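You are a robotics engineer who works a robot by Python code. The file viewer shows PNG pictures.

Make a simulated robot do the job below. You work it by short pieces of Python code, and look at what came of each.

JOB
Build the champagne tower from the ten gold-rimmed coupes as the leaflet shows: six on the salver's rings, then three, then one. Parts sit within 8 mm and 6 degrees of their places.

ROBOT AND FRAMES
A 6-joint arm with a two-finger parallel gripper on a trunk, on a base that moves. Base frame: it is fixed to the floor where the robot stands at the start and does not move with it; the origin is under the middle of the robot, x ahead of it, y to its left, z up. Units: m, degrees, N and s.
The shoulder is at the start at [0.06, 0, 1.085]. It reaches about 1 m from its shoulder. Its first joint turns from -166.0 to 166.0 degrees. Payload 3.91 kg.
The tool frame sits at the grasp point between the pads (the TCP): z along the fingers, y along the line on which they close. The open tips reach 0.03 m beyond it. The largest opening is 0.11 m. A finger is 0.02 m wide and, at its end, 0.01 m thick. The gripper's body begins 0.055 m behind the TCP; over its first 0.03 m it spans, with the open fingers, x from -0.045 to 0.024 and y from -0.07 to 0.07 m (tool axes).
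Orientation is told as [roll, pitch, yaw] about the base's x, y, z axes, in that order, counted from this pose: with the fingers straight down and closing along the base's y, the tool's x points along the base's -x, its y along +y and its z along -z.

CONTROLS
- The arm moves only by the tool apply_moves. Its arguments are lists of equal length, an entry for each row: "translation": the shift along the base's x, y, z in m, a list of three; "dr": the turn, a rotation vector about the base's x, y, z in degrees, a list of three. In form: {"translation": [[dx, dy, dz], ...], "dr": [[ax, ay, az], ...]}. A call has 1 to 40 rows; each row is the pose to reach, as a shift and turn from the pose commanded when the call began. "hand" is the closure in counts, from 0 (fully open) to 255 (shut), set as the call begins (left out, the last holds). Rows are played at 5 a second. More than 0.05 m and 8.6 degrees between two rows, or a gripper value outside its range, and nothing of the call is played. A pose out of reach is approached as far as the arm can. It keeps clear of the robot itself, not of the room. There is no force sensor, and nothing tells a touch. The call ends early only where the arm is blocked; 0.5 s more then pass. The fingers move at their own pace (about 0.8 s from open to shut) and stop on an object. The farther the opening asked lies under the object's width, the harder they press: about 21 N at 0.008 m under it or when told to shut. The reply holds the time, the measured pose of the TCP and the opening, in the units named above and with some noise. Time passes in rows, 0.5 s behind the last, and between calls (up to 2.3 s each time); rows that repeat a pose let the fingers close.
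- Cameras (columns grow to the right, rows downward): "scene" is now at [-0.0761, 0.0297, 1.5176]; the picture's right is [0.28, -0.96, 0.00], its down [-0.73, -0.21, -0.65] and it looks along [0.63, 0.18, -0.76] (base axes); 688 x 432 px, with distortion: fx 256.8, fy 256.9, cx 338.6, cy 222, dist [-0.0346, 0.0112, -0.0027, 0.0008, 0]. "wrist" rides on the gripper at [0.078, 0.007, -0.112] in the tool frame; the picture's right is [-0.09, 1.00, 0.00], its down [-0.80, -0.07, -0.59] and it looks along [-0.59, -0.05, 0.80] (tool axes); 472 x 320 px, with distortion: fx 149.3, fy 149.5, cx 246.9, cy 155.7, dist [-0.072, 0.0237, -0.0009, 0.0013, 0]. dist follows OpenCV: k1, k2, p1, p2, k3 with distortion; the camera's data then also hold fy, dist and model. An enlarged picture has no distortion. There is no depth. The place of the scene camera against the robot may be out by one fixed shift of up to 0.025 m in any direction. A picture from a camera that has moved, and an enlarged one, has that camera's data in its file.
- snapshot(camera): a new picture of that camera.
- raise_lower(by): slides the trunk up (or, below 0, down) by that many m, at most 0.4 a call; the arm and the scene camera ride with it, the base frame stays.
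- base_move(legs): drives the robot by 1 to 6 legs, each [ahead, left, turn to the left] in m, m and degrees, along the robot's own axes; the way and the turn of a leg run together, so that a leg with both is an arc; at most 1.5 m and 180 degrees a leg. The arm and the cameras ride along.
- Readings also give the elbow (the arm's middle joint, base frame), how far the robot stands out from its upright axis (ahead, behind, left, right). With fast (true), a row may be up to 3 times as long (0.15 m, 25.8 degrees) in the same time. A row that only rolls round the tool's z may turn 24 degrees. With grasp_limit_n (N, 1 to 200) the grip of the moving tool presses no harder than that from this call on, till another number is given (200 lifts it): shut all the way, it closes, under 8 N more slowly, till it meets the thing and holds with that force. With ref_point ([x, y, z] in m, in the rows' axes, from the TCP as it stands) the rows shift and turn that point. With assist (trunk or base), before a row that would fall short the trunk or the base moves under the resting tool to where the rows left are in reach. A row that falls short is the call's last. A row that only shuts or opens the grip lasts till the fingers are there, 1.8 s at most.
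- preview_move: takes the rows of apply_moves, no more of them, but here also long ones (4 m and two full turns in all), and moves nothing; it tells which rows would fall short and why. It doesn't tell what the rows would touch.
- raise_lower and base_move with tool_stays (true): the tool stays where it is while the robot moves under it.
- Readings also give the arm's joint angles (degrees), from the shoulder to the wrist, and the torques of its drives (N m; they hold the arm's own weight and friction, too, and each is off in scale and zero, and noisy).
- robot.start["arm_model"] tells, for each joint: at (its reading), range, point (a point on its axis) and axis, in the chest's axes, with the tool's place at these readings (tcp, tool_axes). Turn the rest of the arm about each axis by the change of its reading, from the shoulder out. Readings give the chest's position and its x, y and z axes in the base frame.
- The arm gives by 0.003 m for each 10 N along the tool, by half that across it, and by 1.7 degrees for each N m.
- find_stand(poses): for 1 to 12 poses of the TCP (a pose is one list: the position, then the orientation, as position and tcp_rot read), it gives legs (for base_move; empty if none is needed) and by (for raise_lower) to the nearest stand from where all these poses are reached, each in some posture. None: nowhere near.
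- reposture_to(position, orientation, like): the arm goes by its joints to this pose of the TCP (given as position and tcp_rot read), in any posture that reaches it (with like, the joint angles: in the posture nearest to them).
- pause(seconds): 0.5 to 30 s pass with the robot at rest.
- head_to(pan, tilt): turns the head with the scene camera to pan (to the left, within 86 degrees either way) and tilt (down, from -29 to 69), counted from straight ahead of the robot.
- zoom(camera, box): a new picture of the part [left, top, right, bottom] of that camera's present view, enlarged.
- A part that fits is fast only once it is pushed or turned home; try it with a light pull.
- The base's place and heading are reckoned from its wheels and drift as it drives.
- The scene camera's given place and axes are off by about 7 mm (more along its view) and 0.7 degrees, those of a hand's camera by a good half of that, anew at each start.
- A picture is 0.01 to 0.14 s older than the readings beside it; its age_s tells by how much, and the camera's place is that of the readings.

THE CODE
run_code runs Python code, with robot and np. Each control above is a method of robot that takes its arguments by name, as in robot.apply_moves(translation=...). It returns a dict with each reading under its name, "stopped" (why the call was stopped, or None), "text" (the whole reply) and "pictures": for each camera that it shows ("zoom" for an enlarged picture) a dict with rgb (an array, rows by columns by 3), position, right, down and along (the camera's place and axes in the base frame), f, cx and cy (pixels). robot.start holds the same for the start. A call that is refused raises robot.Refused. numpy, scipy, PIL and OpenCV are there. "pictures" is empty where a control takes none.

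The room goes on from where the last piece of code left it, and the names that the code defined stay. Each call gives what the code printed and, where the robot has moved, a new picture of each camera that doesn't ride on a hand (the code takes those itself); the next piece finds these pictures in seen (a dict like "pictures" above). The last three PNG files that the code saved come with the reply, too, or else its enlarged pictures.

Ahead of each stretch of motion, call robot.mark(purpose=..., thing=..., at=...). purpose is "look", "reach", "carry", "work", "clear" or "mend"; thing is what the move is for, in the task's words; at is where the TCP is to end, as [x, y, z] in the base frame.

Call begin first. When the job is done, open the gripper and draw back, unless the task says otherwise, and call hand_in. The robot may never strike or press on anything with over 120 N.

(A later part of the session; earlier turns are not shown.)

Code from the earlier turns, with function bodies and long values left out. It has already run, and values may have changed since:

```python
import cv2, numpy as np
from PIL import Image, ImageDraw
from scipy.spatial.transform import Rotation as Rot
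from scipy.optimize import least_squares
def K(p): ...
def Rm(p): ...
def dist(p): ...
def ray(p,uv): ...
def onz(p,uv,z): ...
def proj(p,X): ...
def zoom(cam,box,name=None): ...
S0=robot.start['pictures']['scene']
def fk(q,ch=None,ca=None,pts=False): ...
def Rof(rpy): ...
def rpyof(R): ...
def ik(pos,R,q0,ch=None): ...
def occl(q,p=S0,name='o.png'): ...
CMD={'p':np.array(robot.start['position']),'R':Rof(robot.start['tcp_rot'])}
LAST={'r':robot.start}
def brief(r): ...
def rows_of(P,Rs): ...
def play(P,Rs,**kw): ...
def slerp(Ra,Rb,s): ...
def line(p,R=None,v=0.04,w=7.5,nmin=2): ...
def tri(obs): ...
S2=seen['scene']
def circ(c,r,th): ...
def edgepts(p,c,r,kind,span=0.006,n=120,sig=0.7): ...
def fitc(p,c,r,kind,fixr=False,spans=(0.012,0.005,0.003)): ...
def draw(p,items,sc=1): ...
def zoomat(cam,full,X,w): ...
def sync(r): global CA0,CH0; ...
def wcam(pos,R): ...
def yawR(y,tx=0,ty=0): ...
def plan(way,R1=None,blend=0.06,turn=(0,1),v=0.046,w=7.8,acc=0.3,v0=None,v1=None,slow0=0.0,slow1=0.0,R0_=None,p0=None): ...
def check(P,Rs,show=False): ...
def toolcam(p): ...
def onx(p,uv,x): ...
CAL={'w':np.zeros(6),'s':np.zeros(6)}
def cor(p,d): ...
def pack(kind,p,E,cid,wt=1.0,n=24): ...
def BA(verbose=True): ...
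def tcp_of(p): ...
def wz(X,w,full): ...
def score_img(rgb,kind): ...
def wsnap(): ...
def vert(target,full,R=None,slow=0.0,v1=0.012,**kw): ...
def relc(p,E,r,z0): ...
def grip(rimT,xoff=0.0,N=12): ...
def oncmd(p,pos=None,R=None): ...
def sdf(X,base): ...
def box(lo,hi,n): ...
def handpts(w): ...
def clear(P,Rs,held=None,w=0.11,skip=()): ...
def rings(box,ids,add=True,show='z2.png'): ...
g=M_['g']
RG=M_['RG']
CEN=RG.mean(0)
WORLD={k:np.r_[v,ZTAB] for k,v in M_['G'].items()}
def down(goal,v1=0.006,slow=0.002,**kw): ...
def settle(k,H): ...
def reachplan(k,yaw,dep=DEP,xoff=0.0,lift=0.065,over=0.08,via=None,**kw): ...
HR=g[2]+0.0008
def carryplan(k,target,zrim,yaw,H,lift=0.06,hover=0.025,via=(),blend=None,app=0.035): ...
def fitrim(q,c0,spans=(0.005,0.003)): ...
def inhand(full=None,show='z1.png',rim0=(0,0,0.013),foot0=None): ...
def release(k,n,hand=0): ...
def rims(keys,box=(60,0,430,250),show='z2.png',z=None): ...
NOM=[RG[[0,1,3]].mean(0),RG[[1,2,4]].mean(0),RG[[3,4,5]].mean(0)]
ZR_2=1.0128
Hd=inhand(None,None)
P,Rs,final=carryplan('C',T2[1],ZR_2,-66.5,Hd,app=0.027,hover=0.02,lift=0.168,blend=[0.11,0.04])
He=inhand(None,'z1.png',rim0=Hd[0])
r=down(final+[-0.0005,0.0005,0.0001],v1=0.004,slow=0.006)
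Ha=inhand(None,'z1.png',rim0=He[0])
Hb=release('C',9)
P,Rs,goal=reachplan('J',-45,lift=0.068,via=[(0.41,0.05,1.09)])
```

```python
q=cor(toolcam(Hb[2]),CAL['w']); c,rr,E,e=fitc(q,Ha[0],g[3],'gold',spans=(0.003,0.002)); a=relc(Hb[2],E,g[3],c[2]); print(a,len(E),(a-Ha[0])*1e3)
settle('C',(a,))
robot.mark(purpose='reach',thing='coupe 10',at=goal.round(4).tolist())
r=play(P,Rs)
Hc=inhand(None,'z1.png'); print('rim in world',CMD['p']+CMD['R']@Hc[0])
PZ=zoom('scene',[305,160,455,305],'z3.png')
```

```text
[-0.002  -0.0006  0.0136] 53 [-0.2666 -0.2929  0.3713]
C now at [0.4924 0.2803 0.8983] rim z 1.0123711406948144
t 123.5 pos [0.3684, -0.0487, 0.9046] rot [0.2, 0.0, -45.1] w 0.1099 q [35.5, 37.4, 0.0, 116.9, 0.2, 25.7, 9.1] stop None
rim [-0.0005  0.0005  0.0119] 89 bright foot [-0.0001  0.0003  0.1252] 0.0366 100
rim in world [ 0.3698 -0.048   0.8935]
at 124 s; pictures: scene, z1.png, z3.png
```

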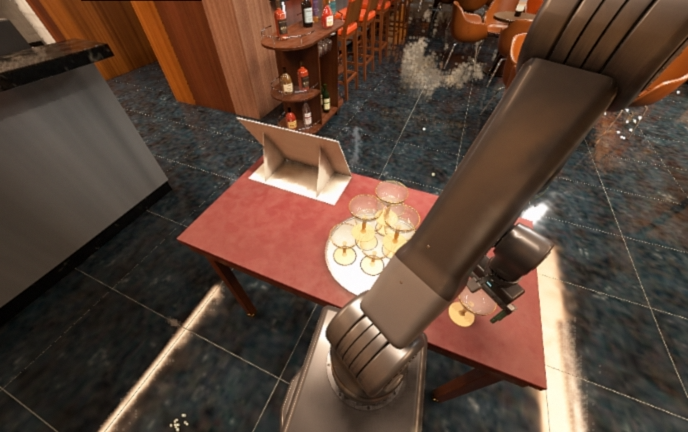

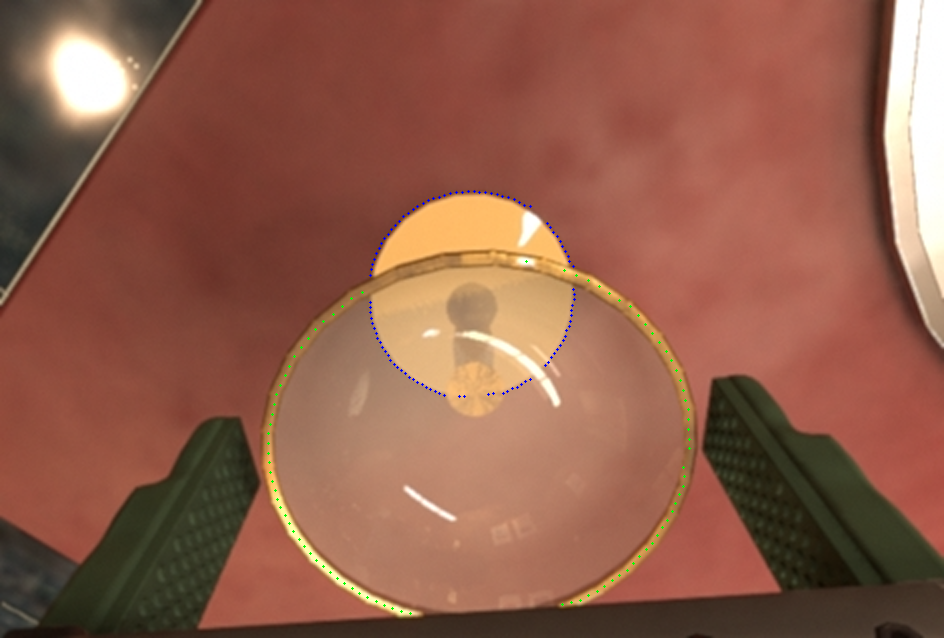

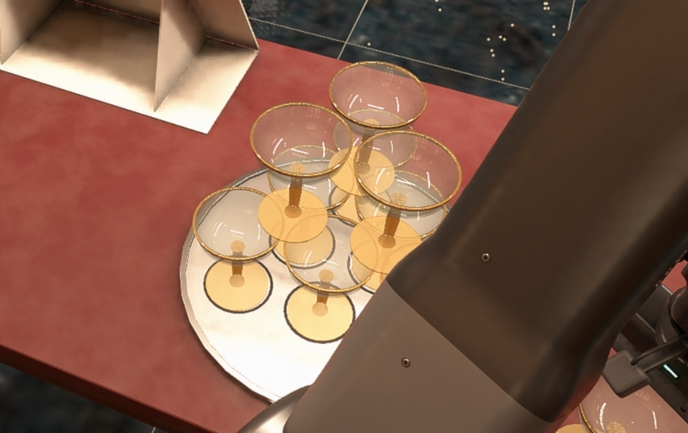

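```python
r=grip(Hc[0]); Hd=inhand(None,None); zpick=CMD['p'][2]
assert 0.088<r['width']<0.096
TOP=0.5*(np.mean([WORLD[k][:2] for k in 'GIC'],0)+CEN); print(TOP,CEN)
ZR_3=ZR_2+(ZR_2-0.8975)-0.0001
P,Rs,final=carryplan('J',TOP,ZR_3,-25,Hd,app=0.028,hover=0.02,lift=0.08,via=[(0.45,-0.015,1.193)],blend=[0.055,0.1,0.04]); print(final); print(np.array(P))
q=np.array(LAST['r']['joint angles'],float); el=[]
for p_,R_ in zip(P,Rs):
    q,e=ik(p_,R_,q); el.append(fk(q,pts=True)[2][3])
el=np.array(el); print('elbow to head camera',np.linalg.norm(el-S2['position'],axis=1).min(),'at the start it was',np.linalg.norm(np.array([0.0236,0.102,1.506])-S0['position']))
```

```text
t 125.9 pos [0.3687, -0.0485, 0.9045] rot [0.1, 0.2, -45.0] w 0.0913 q [35.4, 37.5, 0.0, 116.9, 0.0, 25.9, 9.4] stop None
rim [-0.0003 -0.0002  0.0117] 87 bright foot [0.0001 0.0001 0.125 ] 0.0366 97
[0.5151 0.2287] [0.5149 0.229 ]
17 rows; ik err 0.0 q min [-14.   8.   0.  92.   0.  27.   9.] max [ 36.  37.   0. 116.   0.  78.  39.] step [7. 5. 0. 5. 0. 8. 5.]
every row is in reach
clearance [(('glass', 'I'), (0.0196, 17)), (('glass', 'G'), (0.0196, 17)), (('glass', 'C'), (0.0201, 17)), (('hand', 'H'), (0.0943, 1)), (('glass', 'H'), (0.1028, 6))]
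[0.5149 0.229  1.1397]
[[ 0.3691 -0.048   0.9109]
 [ 0.3691 -0.048   0.9251]
 [ 0.3696 -0.0478  0.948 ]
 [ 0.3732 -0.0463  0.9794]
 [ 0.3826 -0.0425  1.0185]
 [ 0.3982 -0.0361  1.06  ]
 [ 0.4143 -0.0295  1.1014]
 [ 0.4313 -0.0172  1.1409]
 [ 0.4493  0.009   1.172 ]
 [ 0.4653  0.0473  1.1881]
 [ 0.478   0.0901  1.1907]
 [ 0.4895  0.1335  1.1898]
 [ 0.4999  0.1725  1.1889]
 [ 0.508   0.2031  1.1873]
 [ 0.5132  0.2228  1.1778]
 [ 0.5148  0.2286  1.1652]
 [ 0.5149  0.229   1.1597]]
elbow to head camera 0.15041447560187388 at the start it was 0.12370101050516927
at 126 s; pictures: scene, 251_zoom.png
```

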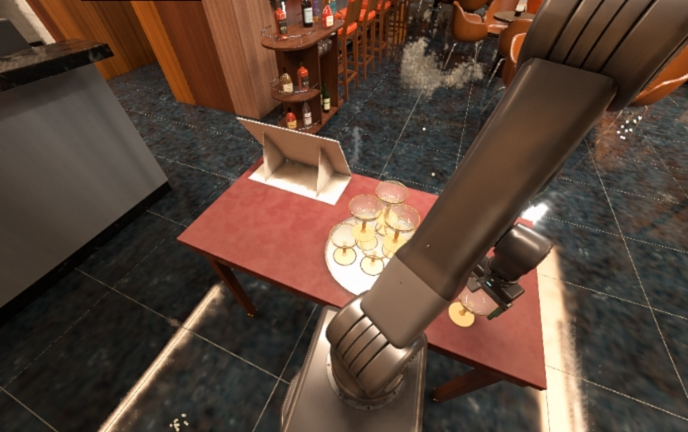

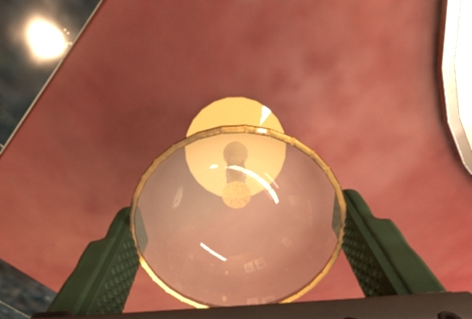

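```python
robot.mark(purpose='carry',thing='coupe 10 to the top of the tower',at=final.round(4).tolist())
r=play(P,Rs); print(r['chest position'],r['trunk travel left (down, up)'],CMD['p'])
He=inhand(None,'z1.png',rim0=Hd[0])
o=rims(['I','C','G'],box=(140,20,380,183),z=ZR_2)
```

```text
t 130.5 pos [0.5158, 0.2281, 1.1615] rot [0.1, 0.0, -25.1] w 0.0913 q [-14.5, 12.4, 0.0, 94.1, 0.1, 73.5, 39.4] stop None
[0.0758, 0.1988, 1.0849] [-0.5, 0.04] [0.5149 0.229  1.1597]
rim [ 0.0001 -0.0005  0.0107] 76 bright foot [-0.004  -0.0006  0.124 ] 0.0359 91
I free [-0.3 -0.3] 0.0459 fixed r [-0.3 -0.3] 87 bright
C free [-1.2  2.1] 0.0468 fixed r [-1.6  1.6] 47 gold
G free [-1.3  0.8] 0.0459 fixed r [-1.4  0.9] 81 bright
at 130 s; pictures: scene, z1.png, z2.png
```

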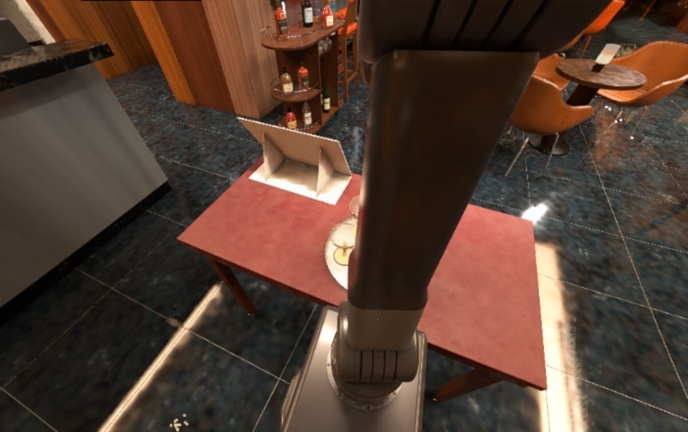

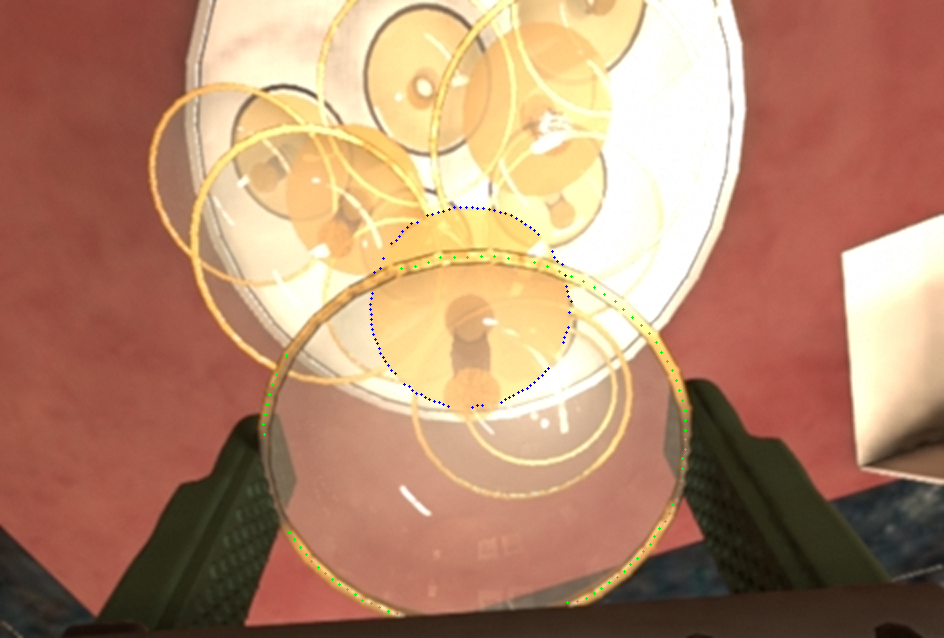

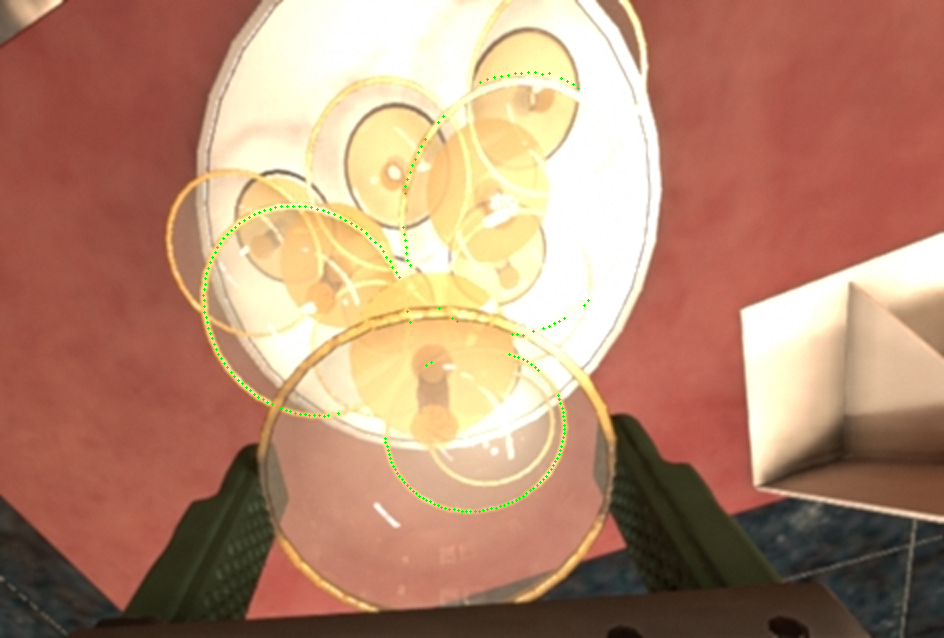

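```python
def pose3(H):
    q=cor(toolcam(H[2]),CAL['w']); o_=q['position']; Dr,Df=ray(q,H[3]),ray(q,H[4])
    def f(x):
        n=np.array([x[3],x[4],1.]); n/=np.linalg.norm(n); out=[]
        for D,c,r_ in ((Dr,x[:3],g[3]),(Df,x[:3]+n*g[2],x[5])):
            X=o_+D*(((c-o_)@n)/(D@n))[:,None]; out.append(np.linalg.norm(X-c,axis=1)-r_)
        return np.concatenate(out)
    x=least_squares(f,[*H[0],0,0,0.036],loss='soft_l1',f_scale=0.0003).x
    print('rim',x[:3],'lean deg',np.degrees(x[3:5]),'foot r',x[5].round(4)); return x
x0=pose3(Hd); x1=pose3(He); x2=pose3(inhand(None,None,rim0=Hd[0],foot0=He[1]))
lean=(x1[3]+x2[3])/2-0.0; rimc=(x1[:3]+x2[:3])/2
n=np.array([lean,0,1.]); n/=np.linalg.norm(n)
Rl=Rot.align_vectors([[0,0,1.]],[n])[0].as_matrix(); R1=yawR(-25)@Rl; print(R1@n,rpyof(R1))
fin=np.r_[TOP+[-0.0008,0.0005],ZR_3]-R1@rimc; print(fin,final)
```

```text
rim [-0.0003 -0.0002  0.0116] lean deg [0.1729 0.1655] foot r 0.0366
rim [-0.0002 -0.0005  0.0119] lean deg [-2.0157 -0.0672] foot r 0.0359
rim [ 0.0001 -0.0005  0.0107] 75 bright foot [-0.0039 -0.0006  0.124 ] 0.0359 91
rim [-0.0002 -0.0005  0.0119] lean deg [-2.0027 -0.0711] foot r 0.0359
[ 0. -0. -1.] [  0.       2.0084 -25.    ]
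[0.5147 0.2295 1.1399] [0.5149 0.229  1.1397]
at 130 s; pictures: 258_zoom.png
```

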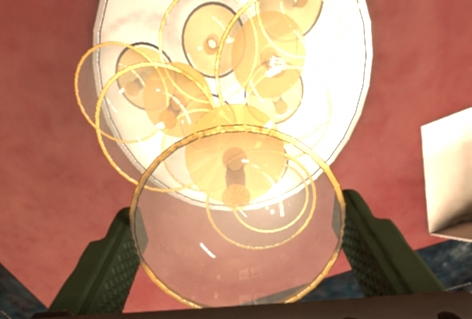

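```python
P,Rs=plan([fin+[0,0,0.005]],R1,v1=0.005,slow1=0.01,acc=0.15)
r=play(P,Rs)
Ha=inhand(None,'z1.png',rim0=Hd[0],foot0=He[1]); x3=pose3(Ha)
nw=CMD['R']@np.array([x3[3],x3[4],1.]); print('lean in the world deg',np.degrees(nw[:2]))
o=rims(['I','C','G'],box=(140,20,380,183),z=ZR_2)
footw=CMD['p']+CMD['R']@x3[:3]+nw/np.linalg.norm(nw)*HR
print('foot underside',footw,'rims centre as seen',np.mean([v[0] for v in o.values()],0))
```

```text
t 131.6 pos [0.5154, 0.2276, 1.1462] rot [0.1, 1.9, -25.2] w 0.0913 q [-13.9, 13.8, 0.0, 94.7, 1.3, 72.8, 38.5] stop None
rim [ 0.0002 -0.0005  0.0107] 76 bright foot [-0.004  -0.0006  0.124 ] 0.036 86
rim [-0.0002 -0.0004  0.012 ] lean deg [-2.0749 -0.0992] foot r 0.0359
lean in the world deg [ 0.0176 -0.1177]
I free [-0.1 -0.2] 0.0459 fixed r [ 0.  -0.2] 82 bright
C free [1.5 0.4] 0.0474 fixed r [ 0.  -0.1] 43 bright
G free [-1.4  0.9] 0.0458 fixed r [-1.6  0.9] 76 bright
foot underside [0.5143 0.229  1.0188] rims centre as seen [0.5147 0.2285]
at 132 s; pictures: scene, z1.png, z2.png
```

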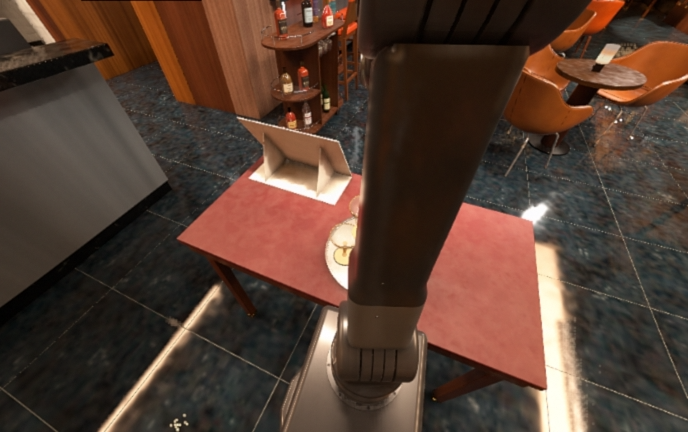

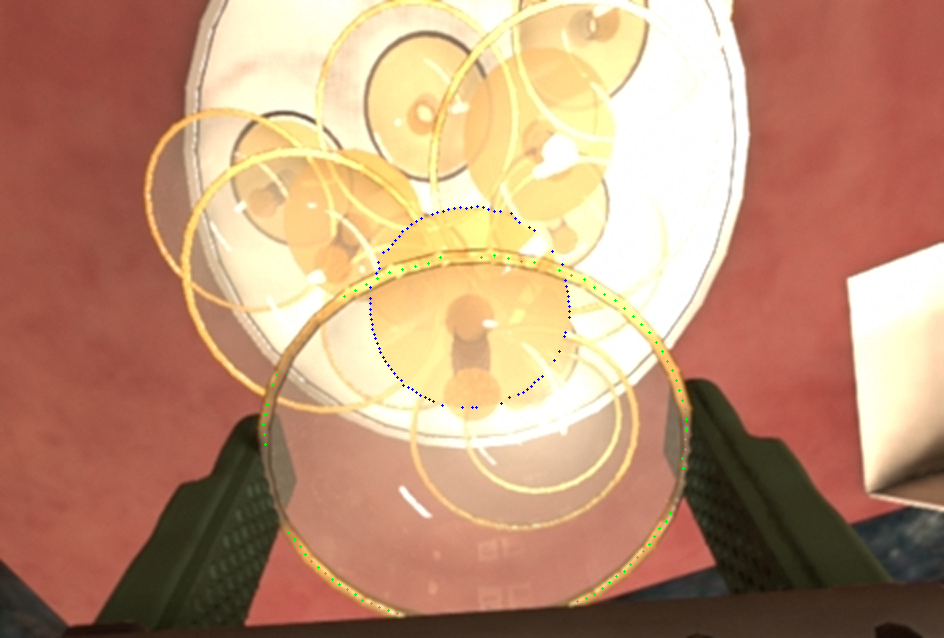

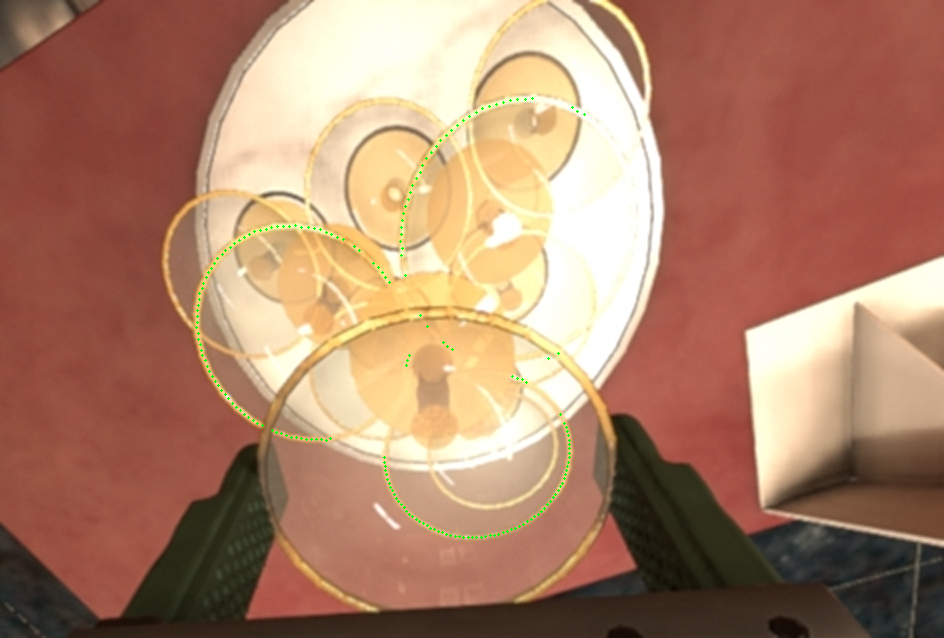

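```python
p0=CMD['p'].copy()
r=play([p0+[0,0,-z] for z in (0.002,0.004,0.0053)],[CMD['R']]*3)
Ha=inhand(None,None,rim0=Hd[0],foot0=He[1]); x4=pose3(Ha)
assert np.linalg.norm(x4[:3]-x3[:3])<0.002
robot.mark(purpose='clear',thing='coupe 10',at=(CMD['p']+[0,0,0.07]).round(4).tolist())
r=play([CMD['p']],[CMD['R']],hand=0)
Hb=inhand(None,'z1.png',rim0=Hd[0],foot0=He[1]); x5=pose3(Hb)
c=CMD['p']+CMD['R']@x5[:3]; WORLD['J']=np.r_[c[:2],c[2]-HR]; print(c,np.degrees((CMD['R']@np.array([x5[3],x5[4],1.]))[:2]))
END=np.array([0.42,-0.27,1.17])
P,Rs=plan([CMD['p']+[0,0,0.075],(0.5,0.0,1.215),END],yawR(-45),blend=[0.04,0.12],v0=0.012,slow0=0.01,acc=0.22,turn=(0.1,1)); check(P,Rs); clear(P,Rs,None,0.11)
```

```text
t 132.5 pos [0.5147, 0.2279, 1.1403] rot [0.1, 1.8, -25.2] w 0.0913 q [-14.0, 14.1, 0.0, 95.4, 1.3, 71.7, 38.5] stop None
rim [ 0.0002 -0.0005  0.0108] 76 bright foot [-0.0039 -0.0006  0.1241] 0.0359 91
rim [-0.0002 -0.0004  0.012 ] lean deg [-1.9983 -0.1318] foot r 0.0359
t 133.4 pos [0.5142, 0.2278, 1.1399] rot [0.1, 1.8, -25.2] w 0.1098 q [-14.0, 14.1, 0.0, 95.5, 1.3, 71.7, 38.5] stop None
rim [-0.0005 -0.0005  0.0107] 101 gold foot [-0.0042 -0.0003  0.124 ] 0.036 86
rim [-0.0007 -0.0005  0.0116] lean deg [-1.8186  0.0698] foot r 0.0359
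[0.5148 0.2289 1.128 ] [-0.1431  0.1437]
17 rows; ik err 0.0 q min [-14.  10.   0.  64.   0.  73.  -7.] max [52. 33.  0. 94.  1. 84. 38.] step [7. 3. 0. 3. 0. 4. 5.]
every row is in reach
clearance [(('hand', 'J'), (0.0071, 2)), (('hand', 'I'), (0.0971, 1)), (('hand', 'C'), (0.0978, 1)), (('hand', 'G'), (0.0978, 1)), (('hand', 'B'), (0.2124, 1))]
at 133 s; pictures: scene, z1.png
```

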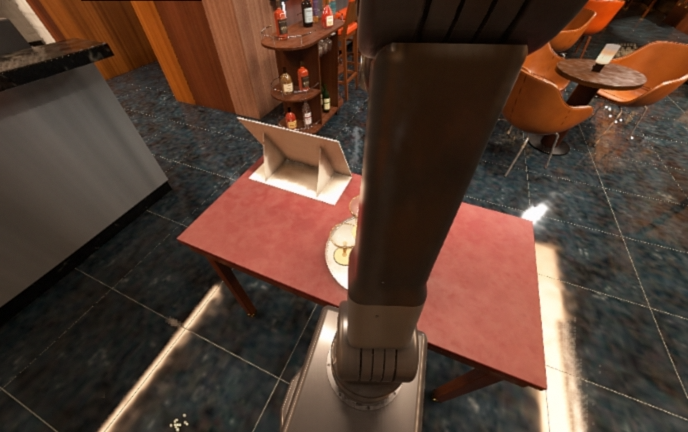

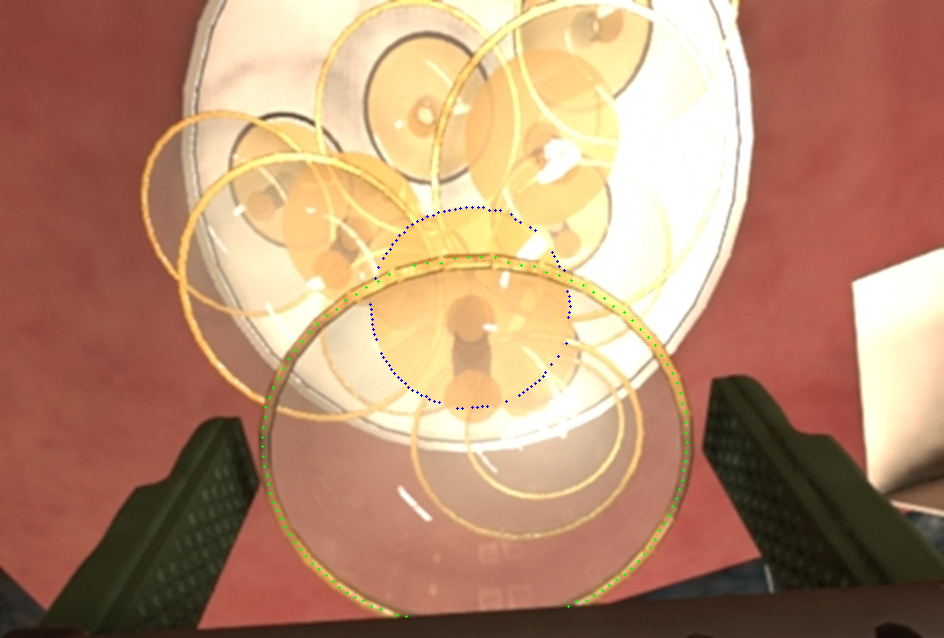

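```python
robot.mark(purpose='clear',thing='champagne tower',at=END.tolist())
r=play(P,Rs)
SF=robot.snapshot(camera='scene')['pictures']['scene']
PF=zoom('scene',[300,130,470,305]); Image.fromarray(PF['rgb']).resize((1376,866),Image.LANCZOS).save('z1.png')
PLACE={'H':(RG[0],0.8975),'E':(RG[1],0.8975),'D':(RG[2],0.8975),'F':(RG[3],0.8975),'B':(RG[4],0.8975),'A':(RG[5],0.8975),'I':(NOM[0],ZR_2),'C':(NOM[1],ZR_2),'G':(NOM[2],ZR_2),'J':(CEN,ZR_3)}
pc=cor(PF,CAL['s']); items=[]; tt=np.linspace(0,2*np.pi,40,endpoint=False)
for k,(xy,z) in PLACE.items():
    items.append((proj(pc,circ([*xy,z],g[3],tt)),(0,255,0))); items.append((proj(pc,circ([*xy,z-g[2]],0.0365,tt)),(0,80,255)))
    try:
        c,rr,E,e,kind=fitrim(pc,[*xy,z]); print(k,'rim off its place mm',((c[:2]-xy)*1e3).round(1),round(rr,4),len(E),'| as set down',((WORLD[k][:2]-xy)*1e3).round(1))
    except Exception as ex: print(k,'no fit')
Image.fromarray(draw(PF,items,3)[100:1250,500:1600]).save('z2.png')
```

```text
t 137.9 pos [0.4194, -0.2716, 1.1711] rot [0.0, 0.0, -44.9] w 0.1098 q [51.6, 32.8, 0.0, 64.8, -0.1, 82.3, -6.9] stop None
H rim off its place mm [-0.1 -1.9] 0.0463 36 | as set down [ 0.3 -1.2]
E rim off its place mm [2.9 1.6] 0.0482 57 | as set down [-0.9  0.1]
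D rim off its place mm [-0.6  1.7] 0.0464 88 | as set down [-0.4  1.1]
F rim off its place mm [0.6 0.3] 0.0484 56 | as set down [ 2.3 -1.8]
B rim off its place mm [ 0.5 -0.2] 0.0482 42 | as set down [ 3.1 -0.2]
A rim off its place mm [ 3.1 -1.6] 0.0444 37 | as set down [ 2.5 -1.2]
I rim off its place mm [-0.6  0.7] 0.0464 82 | as set down [-0.6 -0.8]
C rim off its place mm [1.4 2.1] 0.0456 72 | as set down [-0.2 -0.1]
G rim off its place mm [2.8 0.6] 0.0458 79 | as set down [ 1.8 -1.2]
J rim off its place mm [-2.   1.5] 0.0462 120 | as set down [-0.1 -0.1]
at 138 s; pictures: scene, z1.png, z2.png
```

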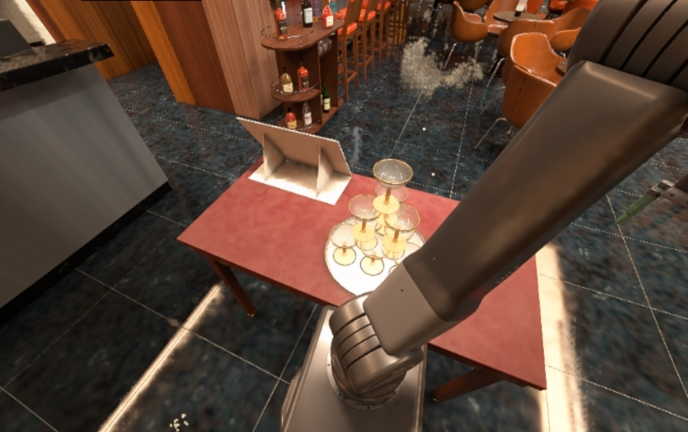

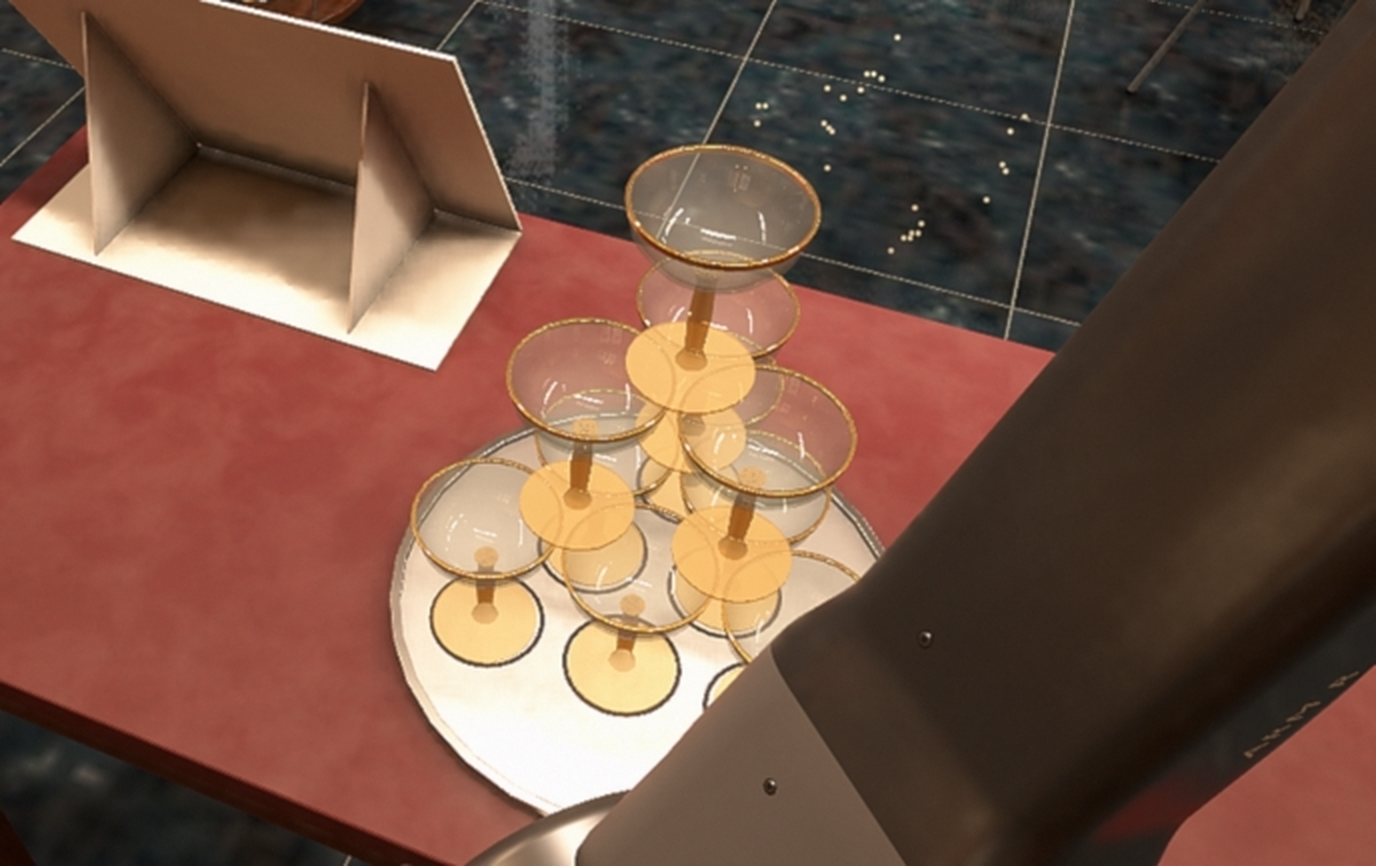

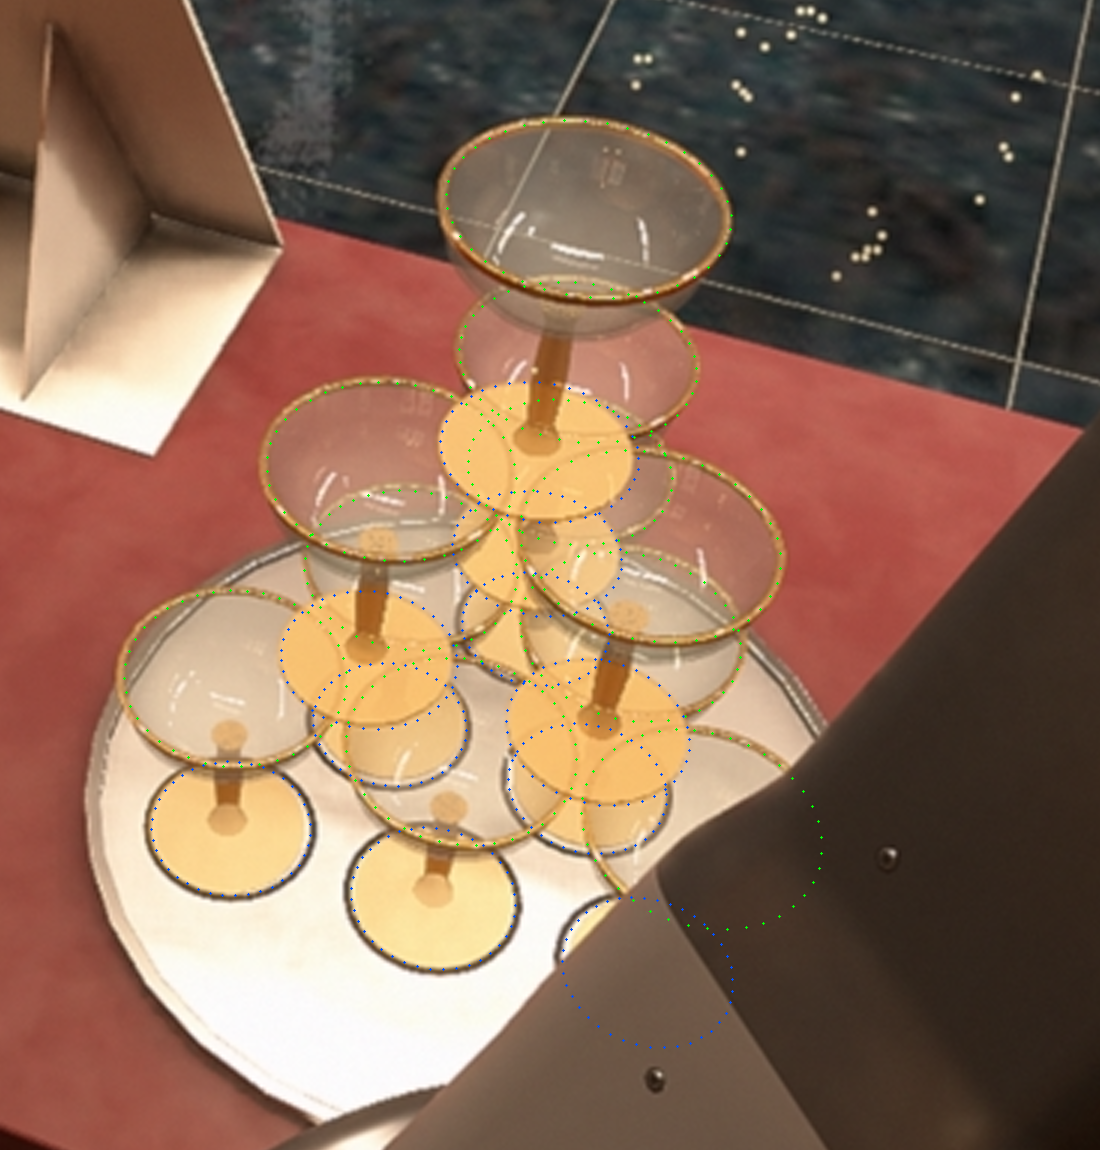

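```python
r=robot.pause(seconds=3)
PF2=zoom('scene',[300,130,470,305],'z1.png'); pc2=cor(PF2,CAL['s'])
for k in 'JICGD':
    xy,z=PLACE[k]; a=fitrim(pc,[*xy,z])[0]; b=fitrim(pc2,[*xy,z])[0]; print(k,'change mm',((b-a)[:2]*1e3).round(2))
print(r['position'],r['width'])
```

```text
J change mm [ 0.03 -0.14]
I change mm [ 0.03 -0.24]
C change mm [-1.44 -0.73]
G change mm [ 0.02 -0.15]
D change mm [ 0.07 -0.14]
[0.4194, -0.2717, 1.1711] 0.1098
at 141 s; pictures: scene, z1.png
```

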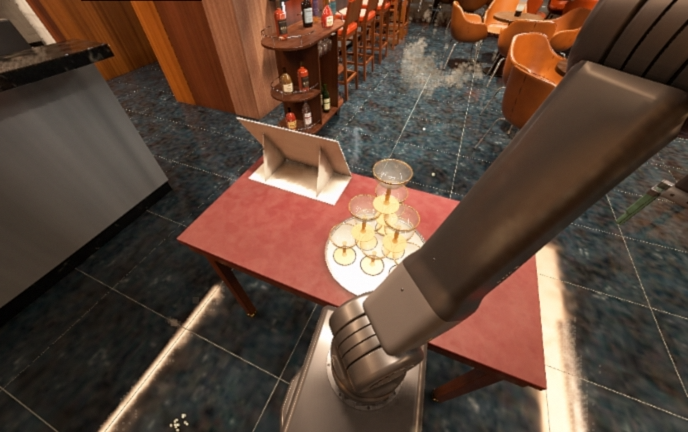

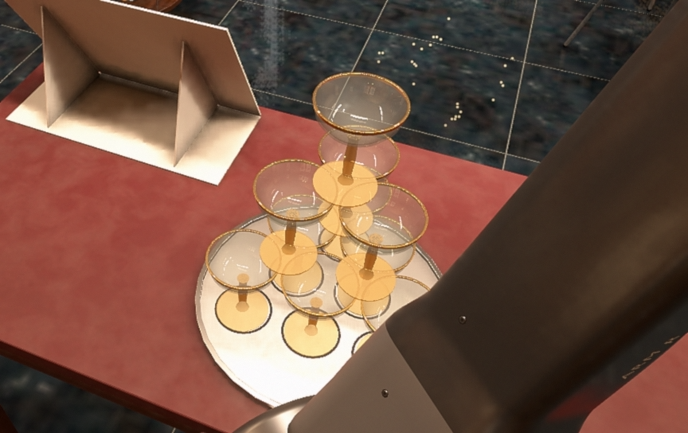

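```python
for k in 'CIJ':
    xy,z=PLACE[k]; u=proj(pc,circ([*xy,z],0.05,tt)); l,t=u.min(0).astype(int); rr_,b=u.max(0).astype(int)
    A=cv2.cvtColor(PF['rgb'],cv2.COLOR_RGB2GRAY)[t:b,l:rr_].astype(np.float32); B=cv2.cvtColor(PF2['rgb'],cv2.COLOR_RGB2GRAY)[t:b,l:rr_].astype(np.float32)
    cc,Wm=cv2.findTransformECC(A,B,np.eye(2,3,dtype=np.float32),cv2.MOTION_TRANSLATION)
    print(k,'match',round(cc,4),'shift px (about 1.1 mm each)',Wm[:,2])
```

```text
C match 0.9995 shift px (about 1.1 mm each) [0.0034 0.0065]
I match 0.9995 shift px (about 1.1 mm each) [-0.0097  0.0196]
J match 0.9996 shift px (about 1.1 mm each) [0.0038 0.0231]
at 141 s; pictures: none, as the robot has not moved
```

Request:
hand_in()

```text
Handed in.
```

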